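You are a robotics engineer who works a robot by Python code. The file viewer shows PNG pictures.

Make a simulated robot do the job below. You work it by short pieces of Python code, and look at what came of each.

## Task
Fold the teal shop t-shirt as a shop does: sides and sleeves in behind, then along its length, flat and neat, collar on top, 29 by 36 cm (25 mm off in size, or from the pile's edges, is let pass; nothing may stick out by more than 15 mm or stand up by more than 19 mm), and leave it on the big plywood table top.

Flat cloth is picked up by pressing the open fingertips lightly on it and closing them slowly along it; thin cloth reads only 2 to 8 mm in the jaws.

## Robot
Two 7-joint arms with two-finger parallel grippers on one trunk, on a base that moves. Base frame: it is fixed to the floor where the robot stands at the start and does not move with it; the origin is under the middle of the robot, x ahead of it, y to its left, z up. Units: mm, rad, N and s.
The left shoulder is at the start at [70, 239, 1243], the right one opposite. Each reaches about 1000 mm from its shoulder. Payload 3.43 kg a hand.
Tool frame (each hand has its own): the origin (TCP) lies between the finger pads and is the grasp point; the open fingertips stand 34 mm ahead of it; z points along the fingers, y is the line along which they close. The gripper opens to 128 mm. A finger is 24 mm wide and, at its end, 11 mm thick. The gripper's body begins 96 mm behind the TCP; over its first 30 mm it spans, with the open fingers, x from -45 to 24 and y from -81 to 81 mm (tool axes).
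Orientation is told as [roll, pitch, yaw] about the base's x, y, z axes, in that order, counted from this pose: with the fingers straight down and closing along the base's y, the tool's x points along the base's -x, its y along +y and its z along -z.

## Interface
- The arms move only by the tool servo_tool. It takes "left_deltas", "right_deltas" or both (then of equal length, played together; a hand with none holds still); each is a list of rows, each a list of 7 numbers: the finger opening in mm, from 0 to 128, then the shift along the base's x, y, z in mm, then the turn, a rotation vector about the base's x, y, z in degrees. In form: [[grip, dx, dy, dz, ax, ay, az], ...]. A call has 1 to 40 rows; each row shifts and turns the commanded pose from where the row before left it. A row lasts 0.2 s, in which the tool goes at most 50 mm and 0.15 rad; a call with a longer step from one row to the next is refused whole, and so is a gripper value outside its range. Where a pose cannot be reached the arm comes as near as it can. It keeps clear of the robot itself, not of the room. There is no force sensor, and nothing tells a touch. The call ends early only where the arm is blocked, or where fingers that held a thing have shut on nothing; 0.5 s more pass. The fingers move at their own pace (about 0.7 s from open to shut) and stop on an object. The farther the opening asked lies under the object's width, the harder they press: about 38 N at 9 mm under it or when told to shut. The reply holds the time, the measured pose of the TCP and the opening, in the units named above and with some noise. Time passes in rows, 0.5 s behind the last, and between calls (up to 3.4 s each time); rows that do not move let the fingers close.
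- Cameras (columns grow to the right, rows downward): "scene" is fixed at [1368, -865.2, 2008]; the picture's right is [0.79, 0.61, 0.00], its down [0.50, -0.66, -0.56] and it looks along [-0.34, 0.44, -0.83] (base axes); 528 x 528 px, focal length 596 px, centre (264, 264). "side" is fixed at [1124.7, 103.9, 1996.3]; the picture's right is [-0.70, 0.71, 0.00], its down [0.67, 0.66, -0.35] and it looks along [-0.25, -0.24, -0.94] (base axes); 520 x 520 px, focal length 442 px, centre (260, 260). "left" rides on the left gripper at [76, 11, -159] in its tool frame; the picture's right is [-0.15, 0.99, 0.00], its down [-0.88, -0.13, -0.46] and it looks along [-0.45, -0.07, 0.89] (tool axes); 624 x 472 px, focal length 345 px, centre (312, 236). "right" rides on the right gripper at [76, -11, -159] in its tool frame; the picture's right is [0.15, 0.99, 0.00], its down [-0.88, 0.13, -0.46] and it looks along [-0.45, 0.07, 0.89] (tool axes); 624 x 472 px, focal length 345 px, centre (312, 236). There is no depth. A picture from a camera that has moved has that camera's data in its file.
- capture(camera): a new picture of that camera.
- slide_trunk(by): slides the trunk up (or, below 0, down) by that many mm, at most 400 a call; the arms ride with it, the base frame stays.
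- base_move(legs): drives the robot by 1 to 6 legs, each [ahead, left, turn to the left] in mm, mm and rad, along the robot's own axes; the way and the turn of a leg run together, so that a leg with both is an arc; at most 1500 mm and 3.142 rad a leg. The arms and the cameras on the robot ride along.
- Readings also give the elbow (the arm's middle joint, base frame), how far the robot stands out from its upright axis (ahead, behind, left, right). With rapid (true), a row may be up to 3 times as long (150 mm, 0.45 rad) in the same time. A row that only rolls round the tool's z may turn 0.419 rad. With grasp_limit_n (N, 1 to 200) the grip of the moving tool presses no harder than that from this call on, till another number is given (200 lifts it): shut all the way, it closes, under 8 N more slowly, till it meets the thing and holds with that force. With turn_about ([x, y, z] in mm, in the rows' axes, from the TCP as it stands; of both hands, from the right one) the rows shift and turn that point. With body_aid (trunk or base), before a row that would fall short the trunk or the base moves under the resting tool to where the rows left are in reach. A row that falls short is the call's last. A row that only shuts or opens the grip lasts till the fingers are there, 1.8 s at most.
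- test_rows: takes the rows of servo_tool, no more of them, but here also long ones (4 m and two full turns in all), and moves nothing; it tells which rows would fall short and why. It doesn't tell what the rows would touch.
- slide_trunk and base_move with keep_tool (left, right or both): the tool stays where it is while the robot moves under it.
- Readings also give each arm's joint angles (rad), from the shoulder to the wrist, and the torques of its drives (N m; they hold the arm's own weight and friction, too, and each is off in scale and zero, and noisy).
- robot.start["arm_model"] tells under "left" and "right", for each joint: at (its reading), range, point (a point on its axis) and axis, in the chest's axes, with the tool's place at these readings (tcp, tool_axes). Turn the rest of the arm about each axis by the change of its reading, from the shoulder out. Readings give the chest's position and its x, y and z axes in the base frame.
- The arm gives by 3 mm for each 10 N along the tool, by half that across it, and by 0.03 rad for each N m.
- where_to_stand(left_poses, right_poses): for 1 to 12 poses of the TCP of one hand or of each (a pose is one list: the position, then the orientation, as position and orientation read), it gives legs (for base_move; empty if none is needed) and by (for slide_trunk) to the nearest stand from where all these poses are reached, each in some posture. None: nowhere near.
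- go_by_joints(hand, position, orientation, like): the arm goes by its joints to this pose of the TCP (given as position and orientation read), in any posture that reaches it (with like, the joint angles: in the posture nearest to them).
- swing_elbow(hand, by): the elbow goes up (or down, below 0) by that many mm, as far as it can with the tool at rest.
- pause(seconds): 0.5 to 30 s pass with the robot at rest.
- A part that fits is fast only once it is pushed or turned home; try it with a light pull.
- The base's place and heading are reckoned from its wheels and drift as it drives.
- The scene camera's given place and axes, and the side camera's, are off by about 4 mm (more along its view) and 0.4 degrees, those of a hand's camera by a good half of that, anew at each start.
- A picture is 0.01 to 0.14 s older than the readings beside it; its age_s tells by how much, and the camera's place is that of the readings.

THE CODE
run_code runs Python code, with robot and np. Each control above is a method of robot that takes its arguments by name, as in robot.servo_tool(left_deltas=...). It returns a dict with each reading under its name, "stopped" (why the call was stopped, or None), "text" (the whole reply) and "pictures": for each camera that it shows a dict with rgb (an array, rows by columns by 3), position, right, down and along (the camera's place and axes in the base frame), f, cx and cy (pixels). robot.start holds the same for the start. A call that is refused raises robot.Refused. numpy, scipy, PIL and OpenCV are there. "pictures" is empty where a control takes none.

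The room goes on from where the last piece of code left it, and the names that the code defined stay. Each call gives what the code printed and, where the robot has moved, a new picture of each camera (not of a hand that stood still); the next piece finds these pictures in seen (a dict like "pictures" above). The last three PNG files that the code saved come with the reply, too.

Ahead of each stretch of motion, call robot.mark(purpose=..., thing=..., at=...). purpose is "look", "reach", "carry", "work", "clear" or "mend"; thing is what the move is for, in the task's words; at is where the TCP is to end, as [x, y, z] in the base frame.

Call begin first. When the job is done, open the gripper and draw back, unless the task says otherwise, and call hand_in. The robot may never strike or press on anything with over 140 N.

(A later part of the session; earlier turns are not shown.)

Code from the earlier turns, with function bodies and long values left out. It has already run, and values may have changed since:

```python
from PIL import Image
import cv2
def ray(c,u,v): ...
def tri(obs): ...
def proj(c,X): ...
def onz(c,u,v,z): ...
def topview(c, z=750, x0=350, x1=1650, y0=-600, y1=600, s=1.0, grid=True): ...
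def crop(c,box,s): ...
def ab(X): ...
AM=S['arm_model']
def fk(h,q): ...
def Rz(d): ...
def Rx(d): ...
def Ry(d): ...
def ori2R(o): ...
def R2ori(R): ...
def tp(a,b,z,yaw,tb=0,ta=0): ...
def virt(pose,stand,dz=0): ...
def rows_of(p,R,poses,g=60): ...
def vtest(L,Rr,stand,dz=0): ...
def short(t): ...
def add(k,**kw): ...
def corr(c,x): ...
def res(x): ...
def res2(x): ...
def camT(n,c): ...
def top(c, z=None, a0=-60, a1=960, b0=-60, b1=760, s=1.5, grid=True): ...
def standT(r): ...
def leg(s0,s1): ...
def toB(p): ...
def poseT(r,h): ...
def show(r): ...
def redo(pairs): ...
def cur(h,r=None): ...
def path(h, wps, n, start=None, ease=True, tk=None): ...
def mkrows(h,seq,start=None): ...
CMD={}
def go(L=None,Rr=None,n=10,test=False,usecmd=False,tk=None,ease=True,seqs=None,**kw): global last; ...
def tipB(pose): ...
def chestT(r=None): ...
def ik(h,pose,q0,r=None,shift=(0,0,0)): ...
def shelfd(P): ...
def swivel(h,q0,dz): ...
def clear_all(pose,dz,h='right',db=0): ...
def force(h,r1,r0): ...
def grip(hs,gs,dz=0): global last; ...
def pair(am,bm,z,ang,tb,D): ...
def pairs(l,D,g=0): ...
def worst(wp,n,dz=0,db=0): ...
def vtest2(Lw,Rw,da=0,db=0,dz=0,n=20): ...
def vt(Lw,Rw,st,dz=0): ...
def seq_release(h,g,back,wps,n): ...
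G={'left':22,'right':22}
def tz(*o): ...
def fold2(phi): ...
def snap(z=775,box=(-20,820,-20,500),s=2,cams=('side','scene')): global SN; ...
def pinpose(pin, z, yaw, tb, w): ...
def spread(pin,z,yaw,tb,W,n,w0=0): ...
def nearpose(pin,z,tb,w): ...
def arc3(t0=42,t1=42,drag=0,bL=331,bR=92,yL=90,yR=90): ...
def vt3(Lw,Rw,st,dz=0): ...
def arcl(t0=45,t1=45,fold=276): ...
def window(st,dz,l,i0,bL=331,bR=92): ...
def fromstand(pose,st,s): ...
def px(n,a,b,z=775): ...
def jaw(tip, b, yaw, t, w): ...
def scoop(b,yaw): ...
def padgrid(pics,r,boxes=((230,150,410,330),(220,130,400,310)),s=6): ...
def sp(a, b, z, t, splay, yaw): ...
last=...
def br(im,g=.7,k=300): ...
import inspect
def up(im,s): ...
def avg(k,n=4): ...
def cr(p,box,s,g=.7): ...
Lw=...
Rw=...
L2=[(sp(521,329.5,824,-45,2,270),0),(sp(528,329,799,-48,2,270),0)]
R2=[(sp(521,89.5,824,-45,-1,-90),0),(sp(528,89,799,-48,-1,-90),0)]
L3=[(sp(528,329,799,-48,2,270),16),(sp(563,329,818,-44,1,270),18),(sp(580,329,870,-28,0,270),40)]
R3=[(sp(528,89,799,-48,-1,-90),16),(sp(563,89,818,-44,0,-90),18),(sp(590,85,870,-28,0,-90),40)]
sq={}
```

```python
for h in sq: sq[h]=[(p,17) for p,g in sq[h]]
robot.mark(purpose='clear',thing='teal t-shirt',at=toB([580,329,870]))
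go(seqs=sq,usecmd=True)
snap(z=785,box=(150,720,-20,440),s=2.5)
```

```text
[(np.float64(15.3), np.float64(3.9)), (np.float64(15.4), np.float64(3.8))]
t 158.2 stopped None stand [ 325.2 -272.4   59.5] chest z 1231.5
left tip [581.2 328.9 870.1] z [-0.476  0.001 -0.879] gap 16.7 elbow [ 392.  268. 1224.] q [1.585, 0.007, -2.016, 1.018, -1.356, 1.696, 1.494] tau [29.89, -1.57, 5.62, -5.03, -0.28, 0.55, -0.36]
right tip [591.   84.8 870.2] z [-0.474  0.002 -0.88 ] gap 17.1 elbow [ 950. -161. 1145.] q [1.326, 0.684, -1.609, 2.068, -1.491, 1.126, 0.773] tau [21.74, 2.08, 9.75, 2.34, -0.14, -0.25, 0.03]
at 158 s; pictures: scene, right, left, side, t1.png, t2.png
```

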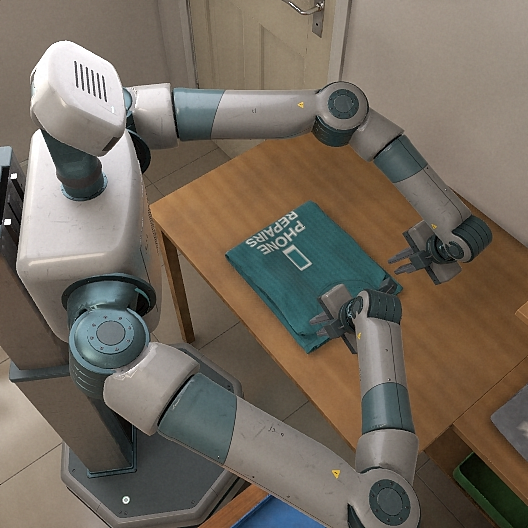

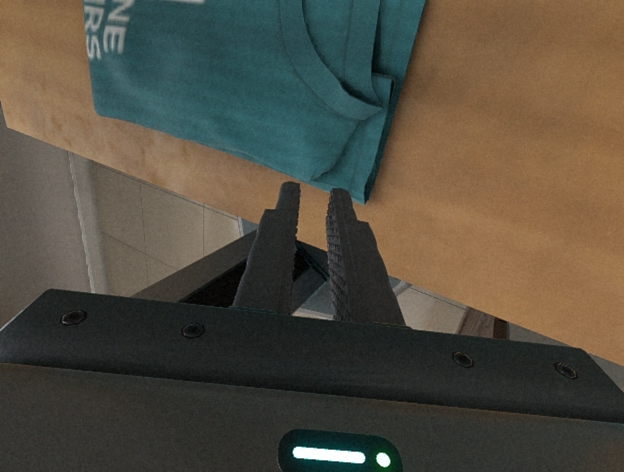

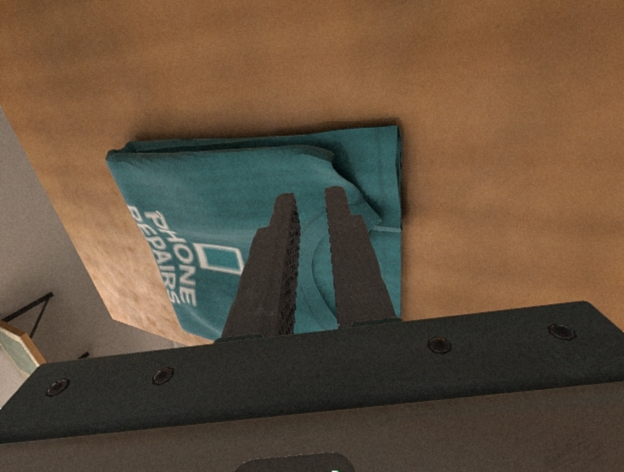

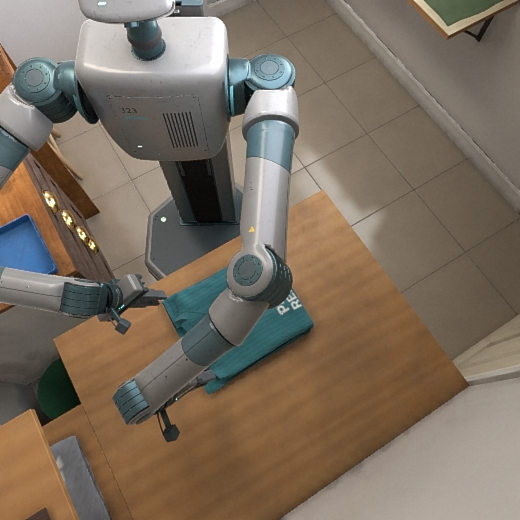

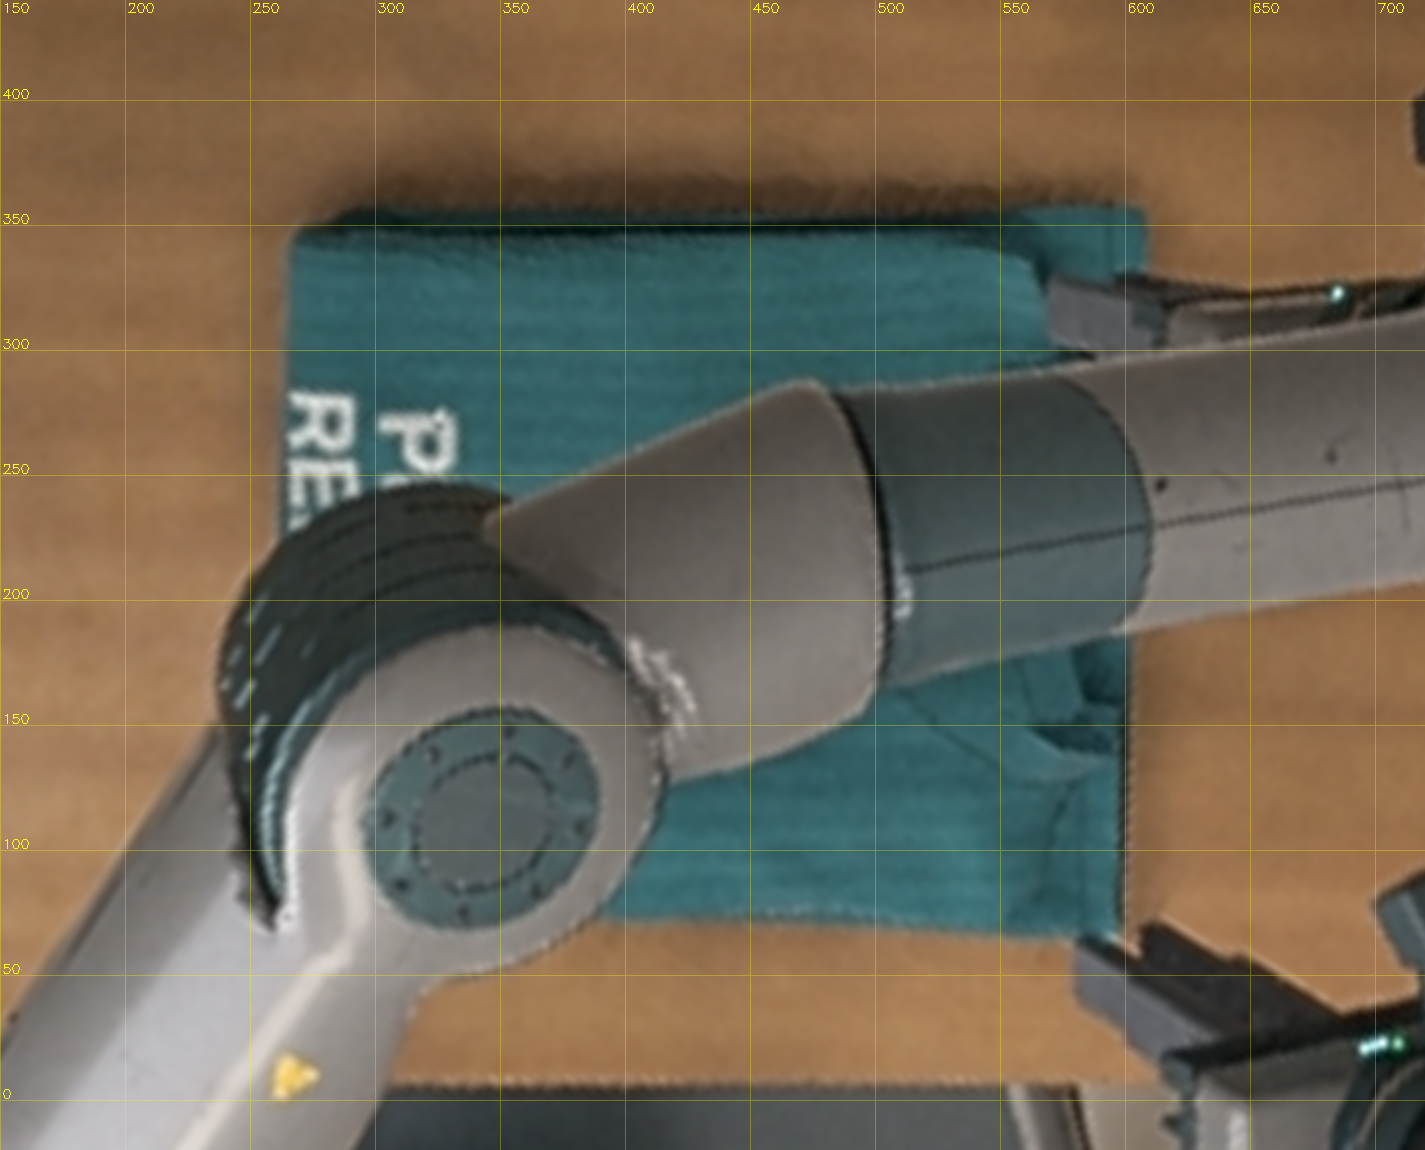

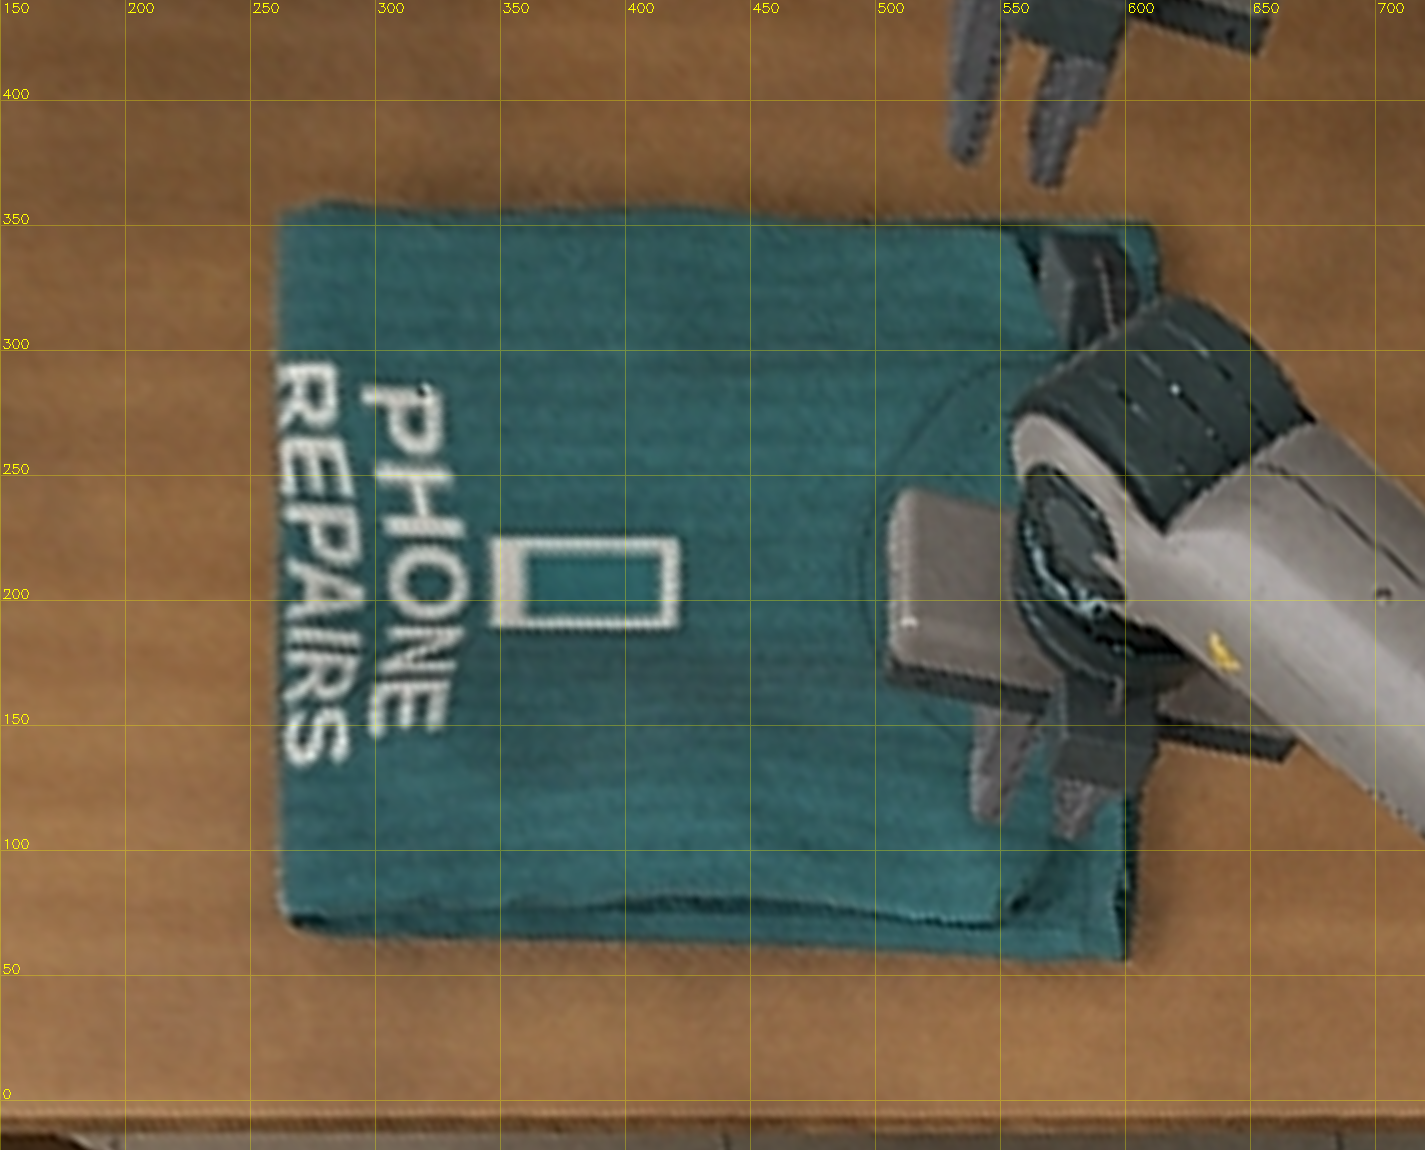

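```python
PB={k:avg(k,6) for k in('scene','side','left','right')}
CB={k:camT(k,PB[k]) for k in PB}
for k in CB: print(k,CB[k]['position'].round(),CB[k]['along'].round(2))
Image.fromarray(cr(PB['left'],(90,100,430,350),5)).save('a.png')
Image.fromarray(cr(PB['right'],(70,0,440,220),5)).save('b.png')
Image.fromarray(cr(PB['scene'],(210,185,420,365),7)).save('c.png')
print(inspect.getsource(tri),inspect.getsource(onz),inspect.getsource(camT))
```

```text
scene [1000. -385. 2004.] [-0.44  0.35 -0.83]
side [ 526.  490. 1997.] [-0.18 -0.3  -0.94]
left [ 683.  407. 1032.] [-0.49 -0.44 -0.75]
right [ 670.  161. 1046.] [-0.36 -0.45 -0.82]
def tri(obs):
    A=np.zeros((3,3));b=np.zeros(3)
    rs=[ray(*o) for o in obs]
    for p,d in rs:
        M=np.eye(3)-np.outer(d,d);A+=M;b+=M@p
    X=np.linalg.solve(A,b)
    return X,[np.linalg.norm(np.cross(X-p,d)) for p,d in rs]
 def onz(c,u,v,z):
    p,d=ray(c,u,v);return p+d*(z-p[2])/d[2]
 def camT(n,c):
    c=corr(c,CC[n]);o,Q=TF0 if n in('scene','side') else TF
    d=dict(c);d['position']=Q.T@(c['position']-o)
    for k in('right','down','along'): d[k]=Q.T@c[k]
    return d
at 158 s; pictures: a.png, b.png, c.png
```

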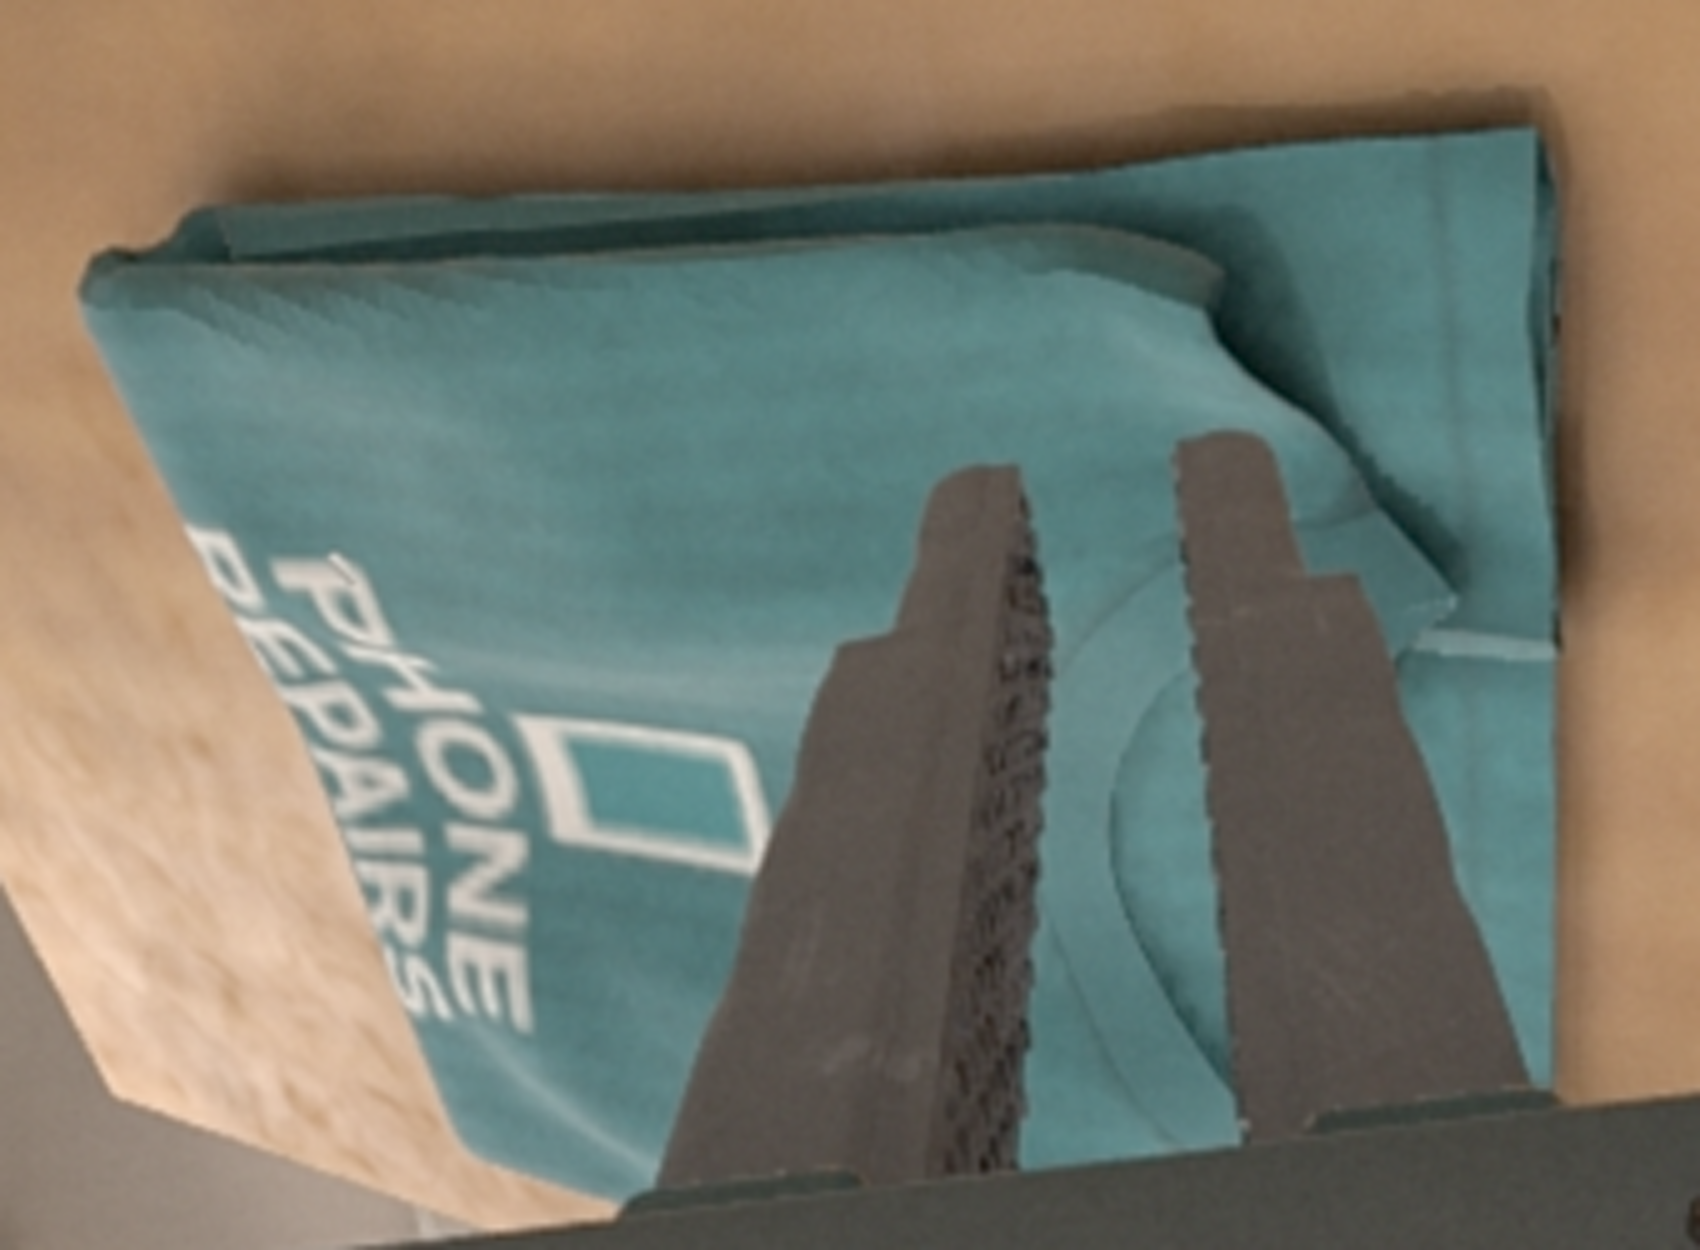

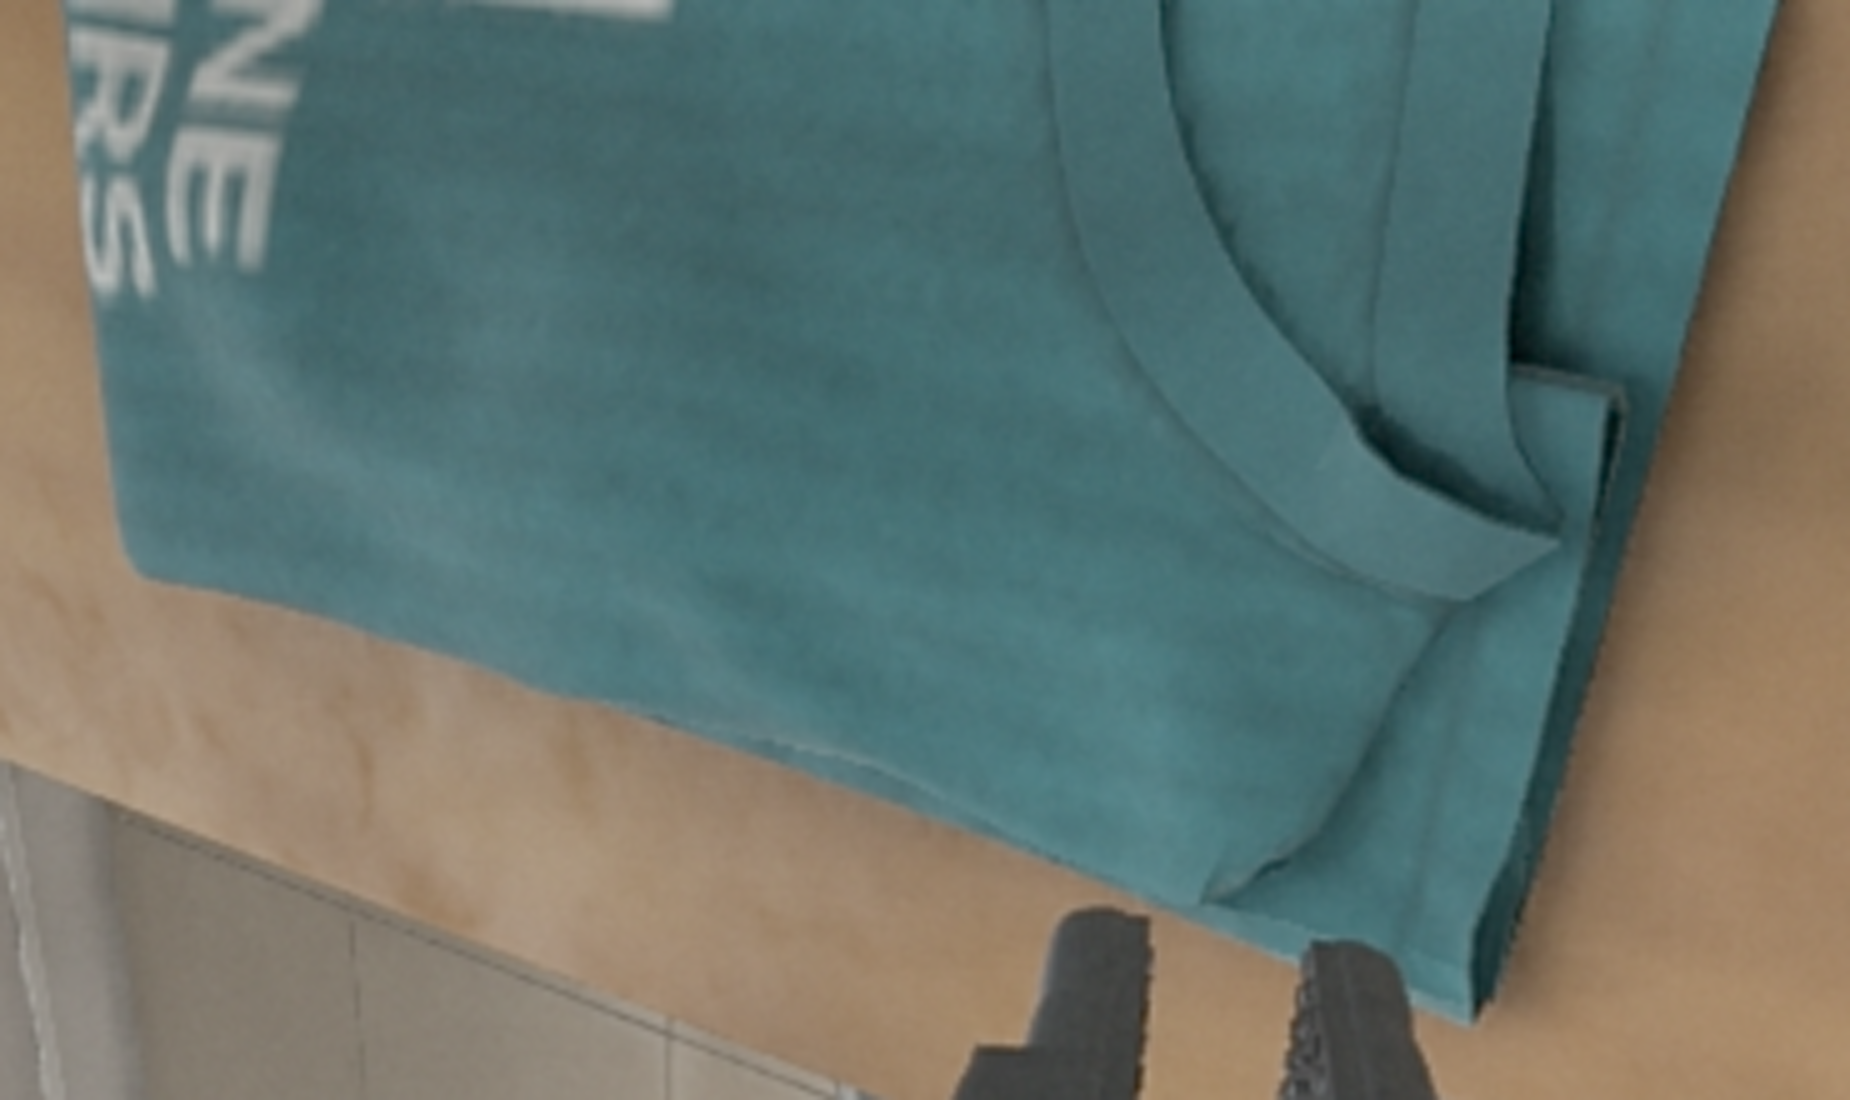

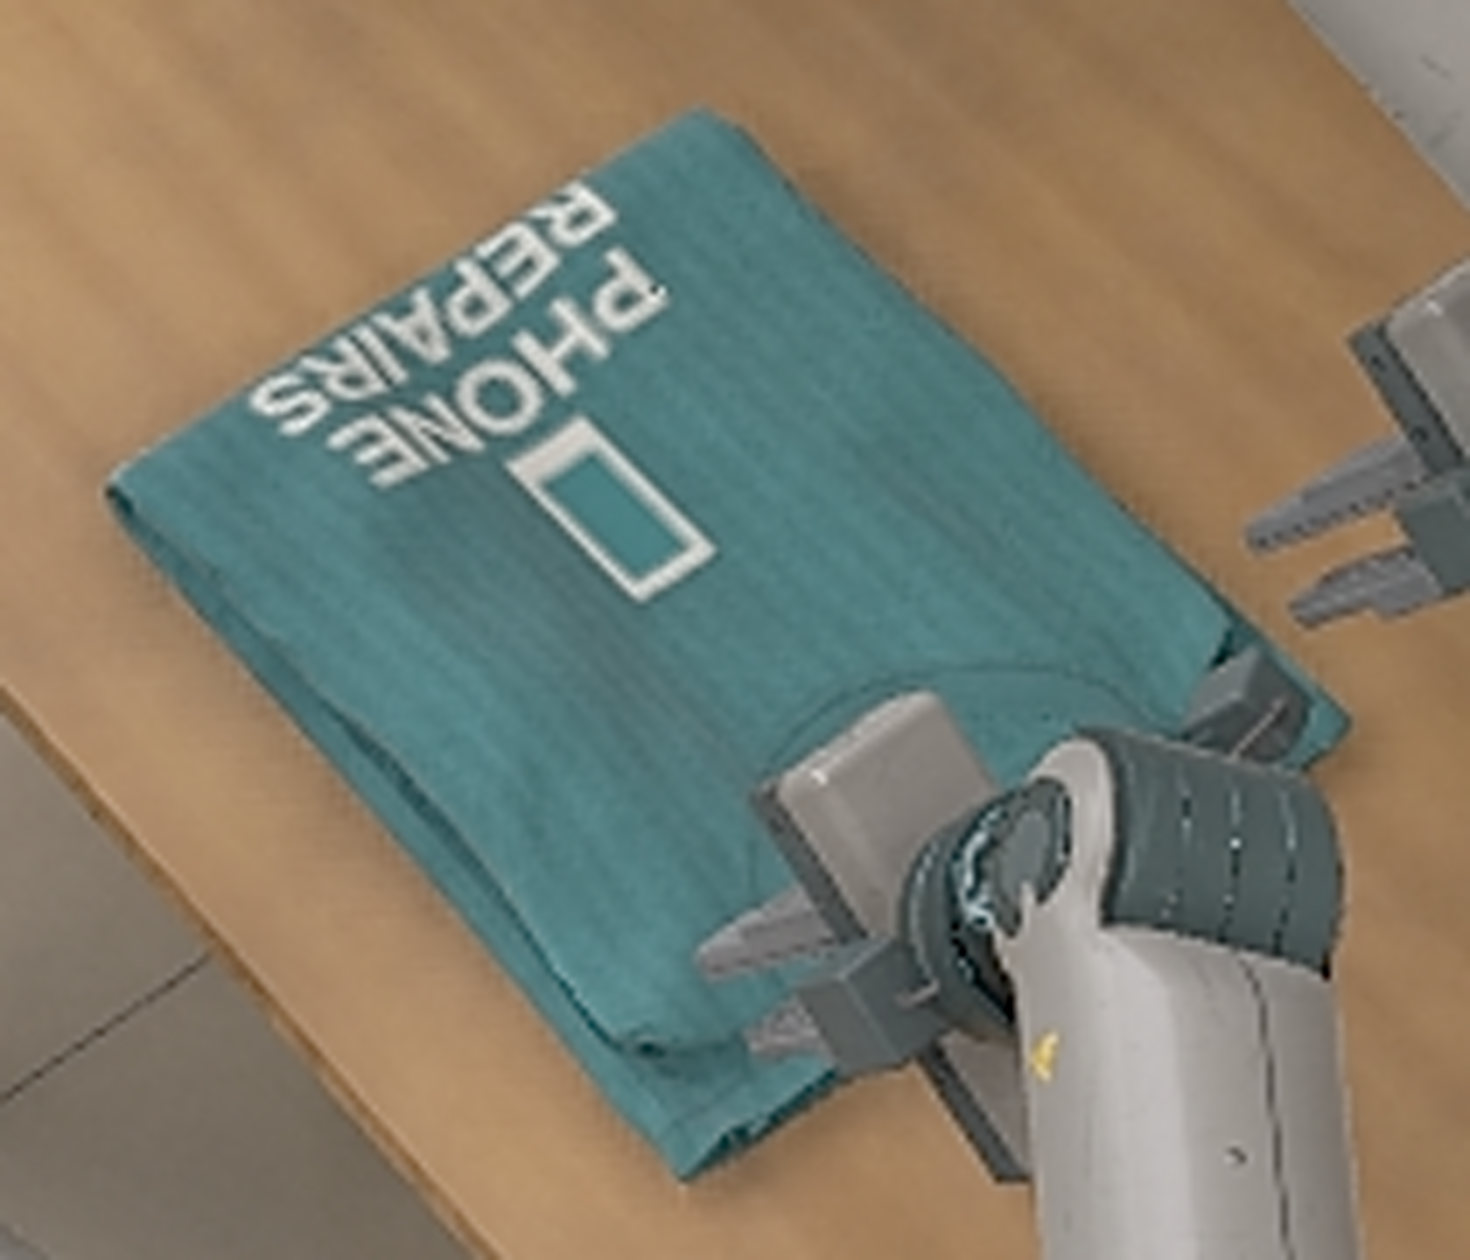

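```python
Lc=lambda x,y:(CB['left'],90+x/5,100+y/5)
Rc=lambda x,y:(CB['right'],70+x/5,y/5)
Sc=lambda x,y:(CB['scene'],210+x/7,185+y/7)
def Dt(a,b,z=785):
    u=proj(CB['side'],np.array([a,b,z],float));return (CB['side'],u[0],u[1])
for n,o in [('logo NL',[Lc(512,712),Sc(583,418)]),('logo FL',[Lc(555,842),Sc(505,463)]),('logo NH',[Lc(745,737),Sc(718,550)]),('logo FH',[Rc(672,22),Sc(642,602)]),
 ('P top',[Lc(347,553),Sc(670,292)]),('P bot',[Lc(270,562),Sc(615,250)]),('R top',[Lc(225,530),Sc(617,215)]),('R top side',[Dt(291,283),Sc(617,215)]),
 ('E top',[Lc(535,1033),Sc(380,490),Rc(258,272)]),('N shoulder',[Lc(1210,310),Sc(1228,635)]),('N fold',[Lc(85,300),Sc(700,110)]),('F fold',[Lc(465,1158),Sc(112,480),Rc(135,575)]),
 ('N hem',[Lc(1535,128),Sc(1350,720)]),('F shoulder',[Rc(1205,903),Sc(640,1045)]),('F hem',[Rc(1475,1022),Sc(683,1180)]),('F collar tip',[Rc(1562,542),Dt(595,138)]),('neck',[Lc(1112,830),Rc(1160,0)])]:
    X,e=tri(o);print(n,X.round(),np.round(e,1))
```

```text
logo NL [343. 229. 779.] [1.6 1.6]
logo FL [343. 192. 781.] [0.3 0.3]
logo NH [416. 230. 776.] [0.8 0.8]
logo FH [422. 189. 786.] [0.2 0.2]
P top [329. 280. 798.] [1.1 1.1]
P bot [302. 277. 800.] [1.8 1.8]
R top [293. 286. 803.] [0.9 0.9]
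R top side [294. 286. 802.] [0.7 0.7]
E top [334. 140. 801.] [1.4 1.5 2. ]
N shoulder [561. 336. 796.] [1.2 1.2]
N fold [273. 343. 803.] [0.4 0.4]
F fold [269.  71. 793.] [1.6 0.7 1.4]
N hem [606. 357. 774.] [0.2 0.2]
F shoulder [555.  73. 798.] [3.6 3.6]
F hem [595.  60. 776.] [1.2 1.2]
F collar tip [594. 138. 789.] [0.6 0.6]
neck [496. 203. 753.] [0.1 0.1]
at 158 s; pictures: none, as the robot has not moved
```

```python
print(AM['left']['range'],AM['right']['range'])
for yl,yr in((180,0),(360,0)):
    Lw=[(tp(440,335,885,(270+yl)/2,ta=-12),30),(tp(285,316,850,yl),39),(tp(276,311,815,yl),39),(tp(276,311,772,yl),39)]
    Rw=[(tp(440,85,885,(-90+yr)/2,ta=-12),30),(tp(285,106,850,yr),39),(tp(276,111,815,yr),39),(tp(276,111,772,yr),39)]
    Lw+=[(tp(420,311,800,yl),39),(tp(545,311,776,yl),39)];Rw+=[(tp(420,111,800,yr),39),(tp(545,111,776,yr),39)]
    go(Lw,Rw,n=36,test=True,usecmd=True)
```

```text
[[-1.15192, 2.96706], [-0.40143, 2.56563], [-2.56563, 2.56563], [0.03491, 2.51327], [-2.86234, 2.86234], [-2.00713, 2.00713], [-3.00197, 3.00197]] [[-1.15192, 2.96706], [-0.40143, 2.56563], [-2.56563, 2.56563], [0.03491, 2.51327], [-2.86234, 2.86234], [-2.00713, 2.00713], [-3.00197, 3.00197]]
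test [(np.float64(27.3), np.float64(5.9)), (np.float64(27.3), np.float64(5.9))] every row is in reach
test [(np.float64(27.3), np.float64(5.9)), (np.float64(27.3), np.float64(5.9))] every row is in reach
at 158 s; pictures: scene, side
```

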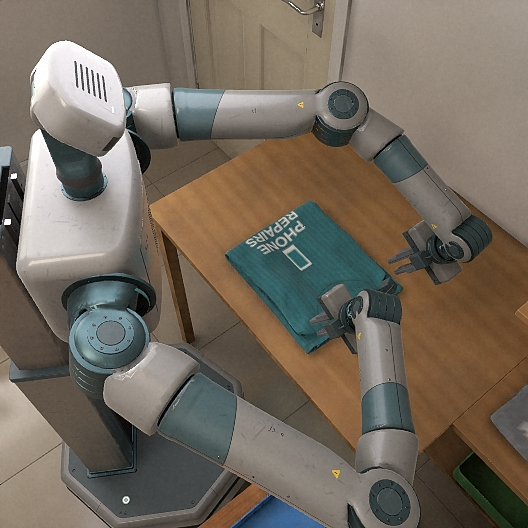

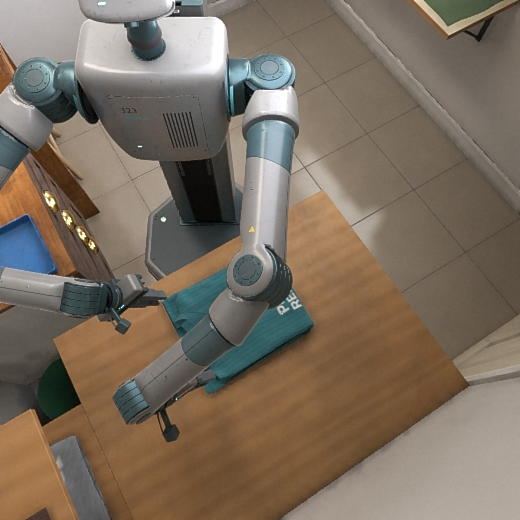

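```python
Lw=[(tp(440,335,875,315,ta=-12),30),(tp(295,320,850,355),39),(tp(276,311,825,360),39)]
Rw=[(tp(440,85,875,-45,ta=-12),30),(tp(295,102,850,-5),39),(tp(276,111,825,0),39)]
robot.mark(purpose='reach',thing='teal t-shirt: the fold',at=toB([276,311,859]))
go(Lw,Rw,n=16,usecmd=True)
hover=last
snap(z=785,box=(150,720,-20,440),s=2.5)
```

```text
[(np.float64(30.3), np.float64(7.6)), (np.float64(30.1), np.float64(7.6))]
t 163.5 stopped None stand [ 325.2 -272.4   59.5] chest z 1232.9
left tip [277.6 310.4 825. ] z [-0.002 -0.004 -1.   ] gap 38.9 elbow [ -47.  238. 1038.] q [0.661, 0.96, -0.791, 2.126, -1.993, 1.791, 3.018] tau [16.77, 9.08, 6.94, 1.02, -0.23, 0.08, -0.21]
right tip [276.8 111.2 825.5] z [ 0.    -0.003 -1.   ] gap 39.1 elbow [ 606.   92. 1173.] q [1.44, -0.358, -1.857, 1.759, -1.74, 1.36, 0.052] tau [19.24, -1.44, 9.57, 0.52, -0.37, 0.09, 0.11]
at 164 s; pictures: scene, right, left, side, t1.png, t2.png
```

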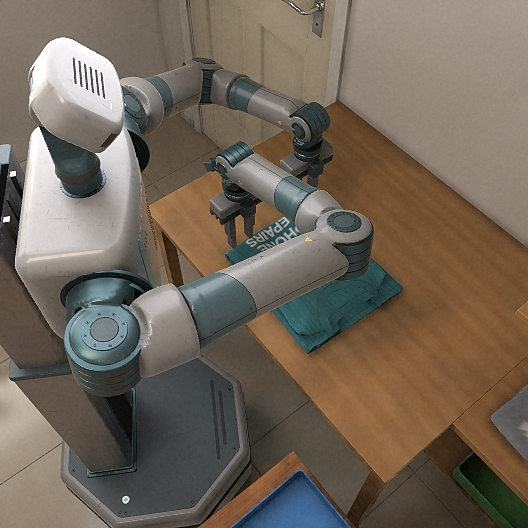

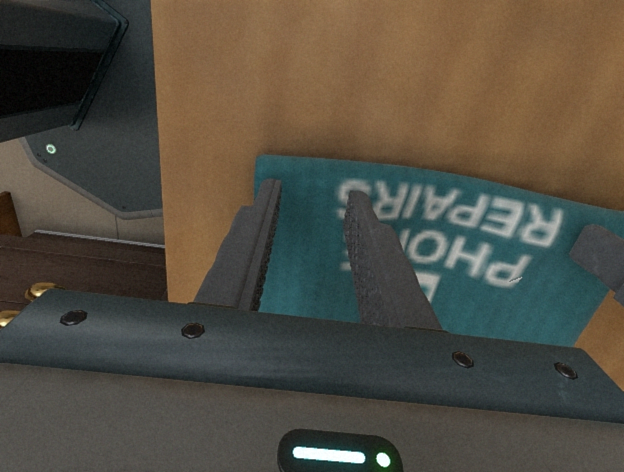

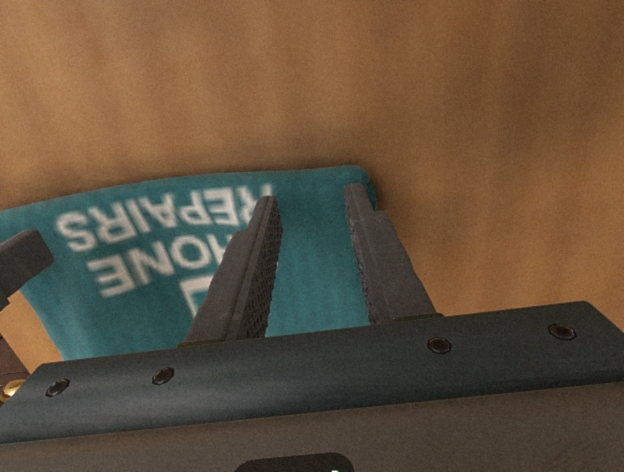

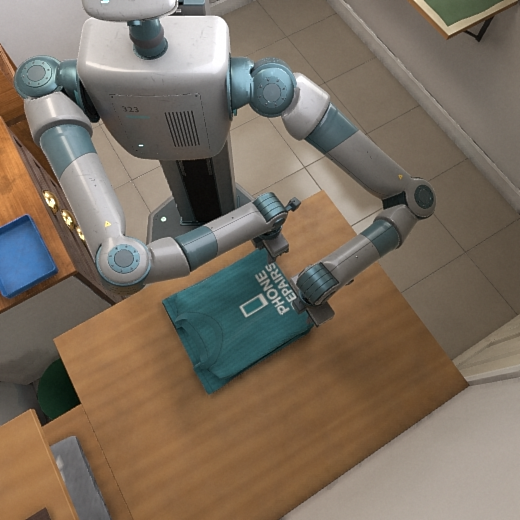

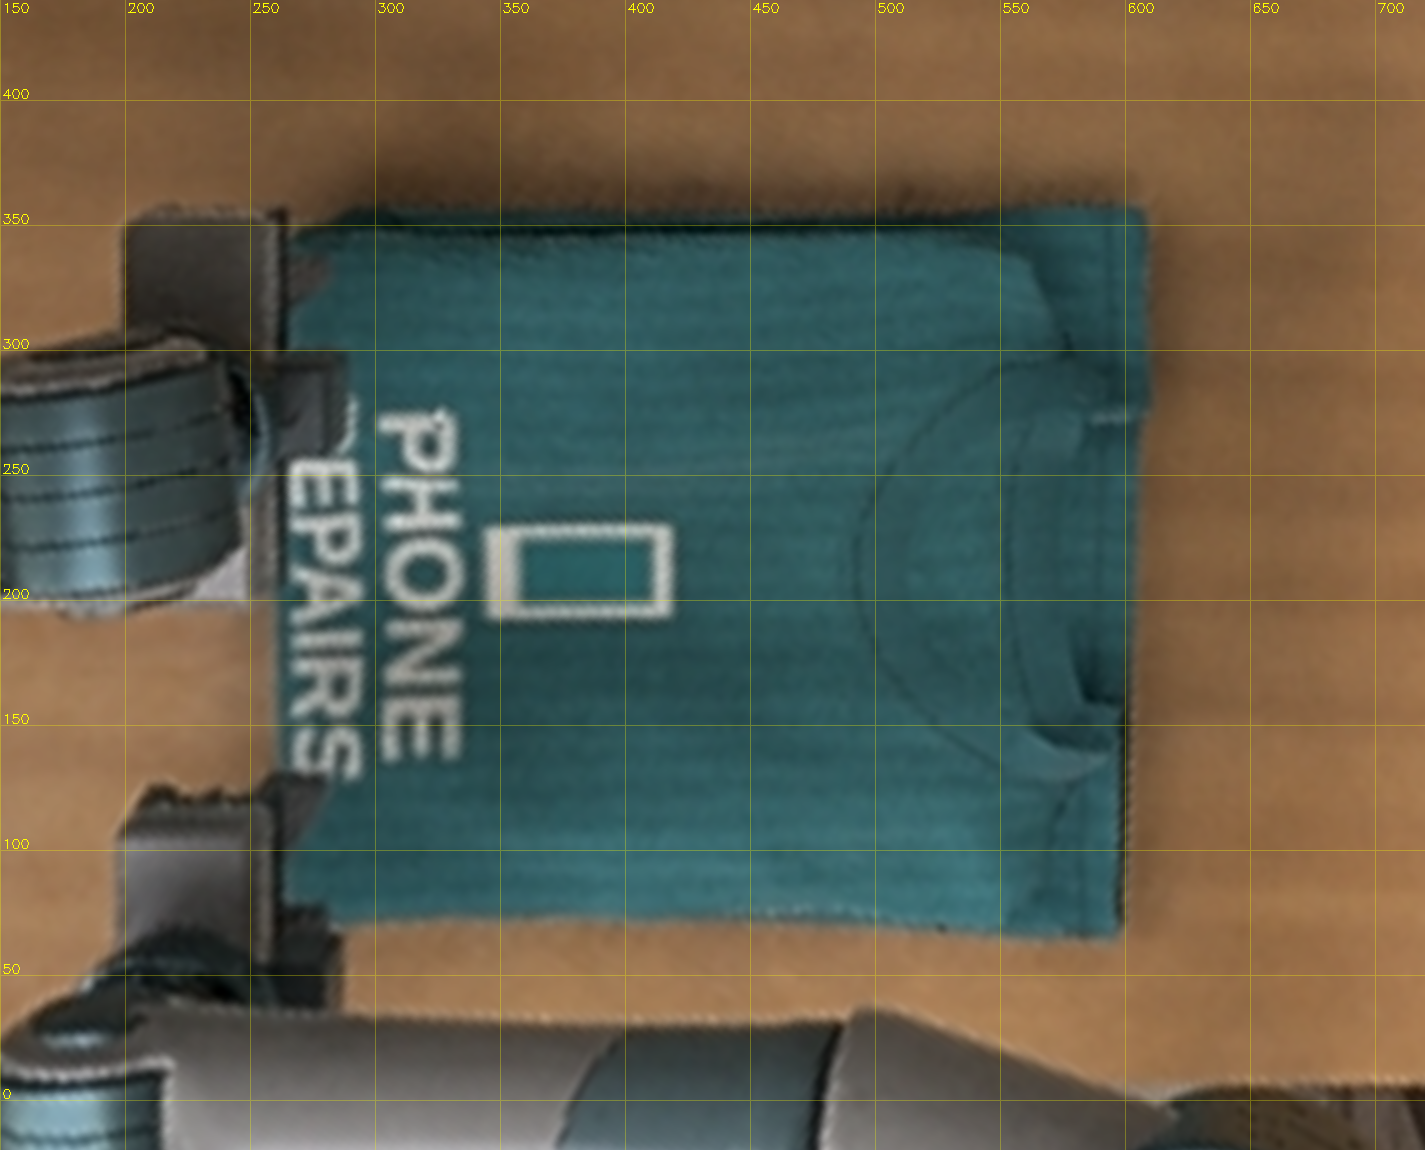

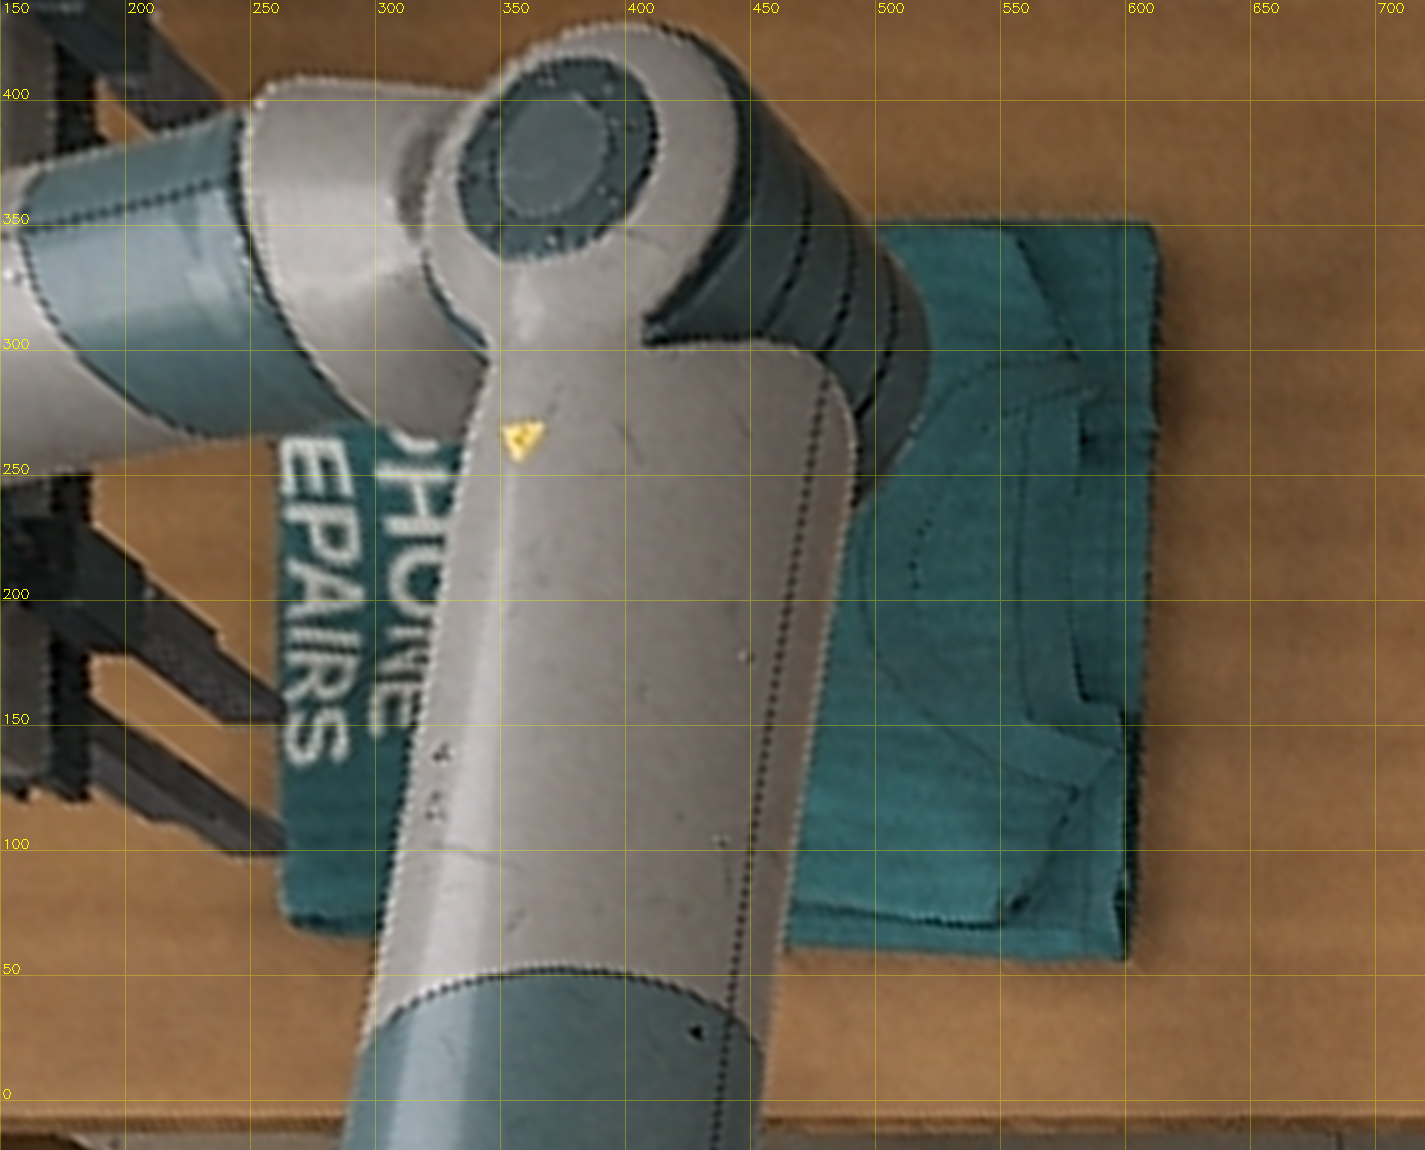

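```python
def grabs(n=4,cams=('scene','side','left','right')): return {k:camT(k,avg(k,n)) for k in cams}
def warp(c,z,box,s=1):
    a0,a1,b0,b1=box;A=a0+(np.arange(int((a1-a0)*s))+.5)/s;B=b1-(np.arange(int((b1-b0)*s))+.5)/s
    X=np.stack(np.broadcast_arrays(A[None,:],B[:,None],z),-1);uv=proj(c,X).astype('float32')
    return cv2.remap(np.ascontiguousarray(c['rgb'].astype('float32')),uv[...,0]-.5,uv[...,1]-.5,cv2.INTER_LINEAR)
def sweep(c1,c2,pts,w=14,zs=np.arange(768,816,1.),bl=1.5):
    out=[]
    for a,b in pts:
        sc=[]
        for z in zs:
            I=[cv2.GaussianBlur(warp(c,z,(a-w,a+w,b-w,b+w))[...,0],(0,0),bl) for c in(c1,c2)]
            I=[(i-i.mean())/(i.std()+1e-3) for i in I];sc.append((I[0]*I[1]).mean())
        k=int(np.argmax(sc));out.append('%d(%.2f)'%(zs[k],sc[k]))
    return out
C0=grabs()
bs=[140,160,180,200,220,240,260,275]
for pr in(('left','right'),('side','scene'),('left','side'),('right','side')):
    for a in(280,318):
        print(pr,a,sweep(C0[pr[0]],C0[pr[1]],[(a,b) for b in bs]))
go([(tp(276,311,772,360),39)],[(tp(276,111,772,0),39)],n=6,usecmd=True,test=True)
```

```text
('left', 'right') 280 ['795(0.77)', '792(0.84)', '788(0.76)', '786(0.82)', '788(0.77)', '791(0.73)', '798(0.64)', '813(0.69)']
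('left', 'right') 318 ['799(0.83)', '815(0.51)', '768(0.59)', '780(0.92)', '781(0.82)', '801(0.43)', '815(0.69)', '810(0.74)']
('side', 'scene') 280 ['794(0.78)', '793(0.84)', '788(0.83)', '786(0.87)', '787(0.85)', '792(0.75)', '797(0.94)', '795(0.04)']
('side', 'scene') 318 ['803(0.24)', '796(0.24)', '801(0.33)', '782(0.67)', '782(0.79)', '786(0.62)', '794(0.76)', '776(0.19)']
('left', 'side') 280 ['810(0.68)', '794(0.81)', '790(0.85)', '787(0.87)', '788(0.84)', '792(0.78)', '794(0.55)', '768(0.43)']
('left', 'side') 318 ['799(0.93)', '797(0.87)', '787(0.82)', '780(0.87)', '781(0.78)', '784(0.41)', '768(-0.02)', '768(0.69)']
('right', 'side') 280 ['790(0.44)', '789(0.84)', '786(0.86)', '784(0.86)', '786(0.86)', '790(0.63)', '794(0.56)', '801(0.47)']
('right', 'side') 318 ['797(0.89)', '796(0.10)', '779(0.44)', '778(0.91)', '779(0.92)', '783(0.60)', '796(0.77)', '798(0.98)']
test [(np.float64(10.6), np.float64(0.0)), (np.float64(10.6), np.float64(0.0))] every row is in reach
at 164 s; pictures: scene, side
```

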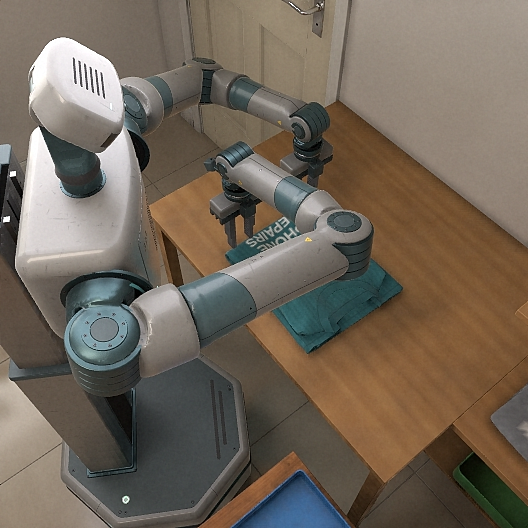

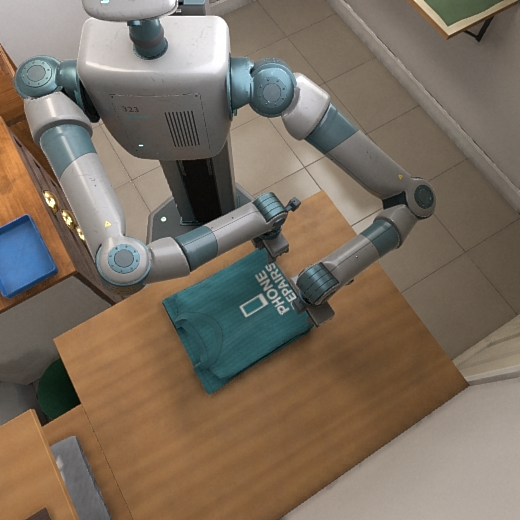

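```python
robot.mark(purpose='work',thing='teal t-shirt: press the fold flat',at=toB([276,311,807]))
zs=[815,802,791,783,777,773,773]
go(seqs={'left':[(tp(275,311,z,360),39) for z in zs],'right':[(tp(275,111,z,0),39) for z in zs]},usecmd=True)
for h in('left','right'): print(h,force(h,last,hover).round(1))
```

```text
[(np.float64(13.0), np.float64(0.0)), (np.float64(13.0), np.float64(0.0))]
t 165.2 stopped None stand [ 325.2 -272.4   59.5] chest z 1232.8
left tip [275.7 310.4 778.8] z [-0.003  0.    -1.   ] gap 38.9 elbow [ -50.  226. 1021.] q [0.592, 0.946, -0.82, 2.066, -2.079, 1.709, 2.974] tau [10.3, 8.45, 3.49, -0.68, 0.09, -0.59, -0.34]
right tip [275.9 110.3 778.7] z [-0.    -0.003 -1.   ] gap 39.1 elbow [ 605.   83. 1126.] q [1.321, -0.349, -1.901, 1.703, -1.84, 1.368, 0.019] tau [14.63, -2.83, 5.18, 0.8, -0.49, 0.05, -0.1]
left [ -0.6  -1.2 -12.8]
right [ -3.4  -2.4 -13.6]
at 165 s; pictures: scene, right, left, side
```

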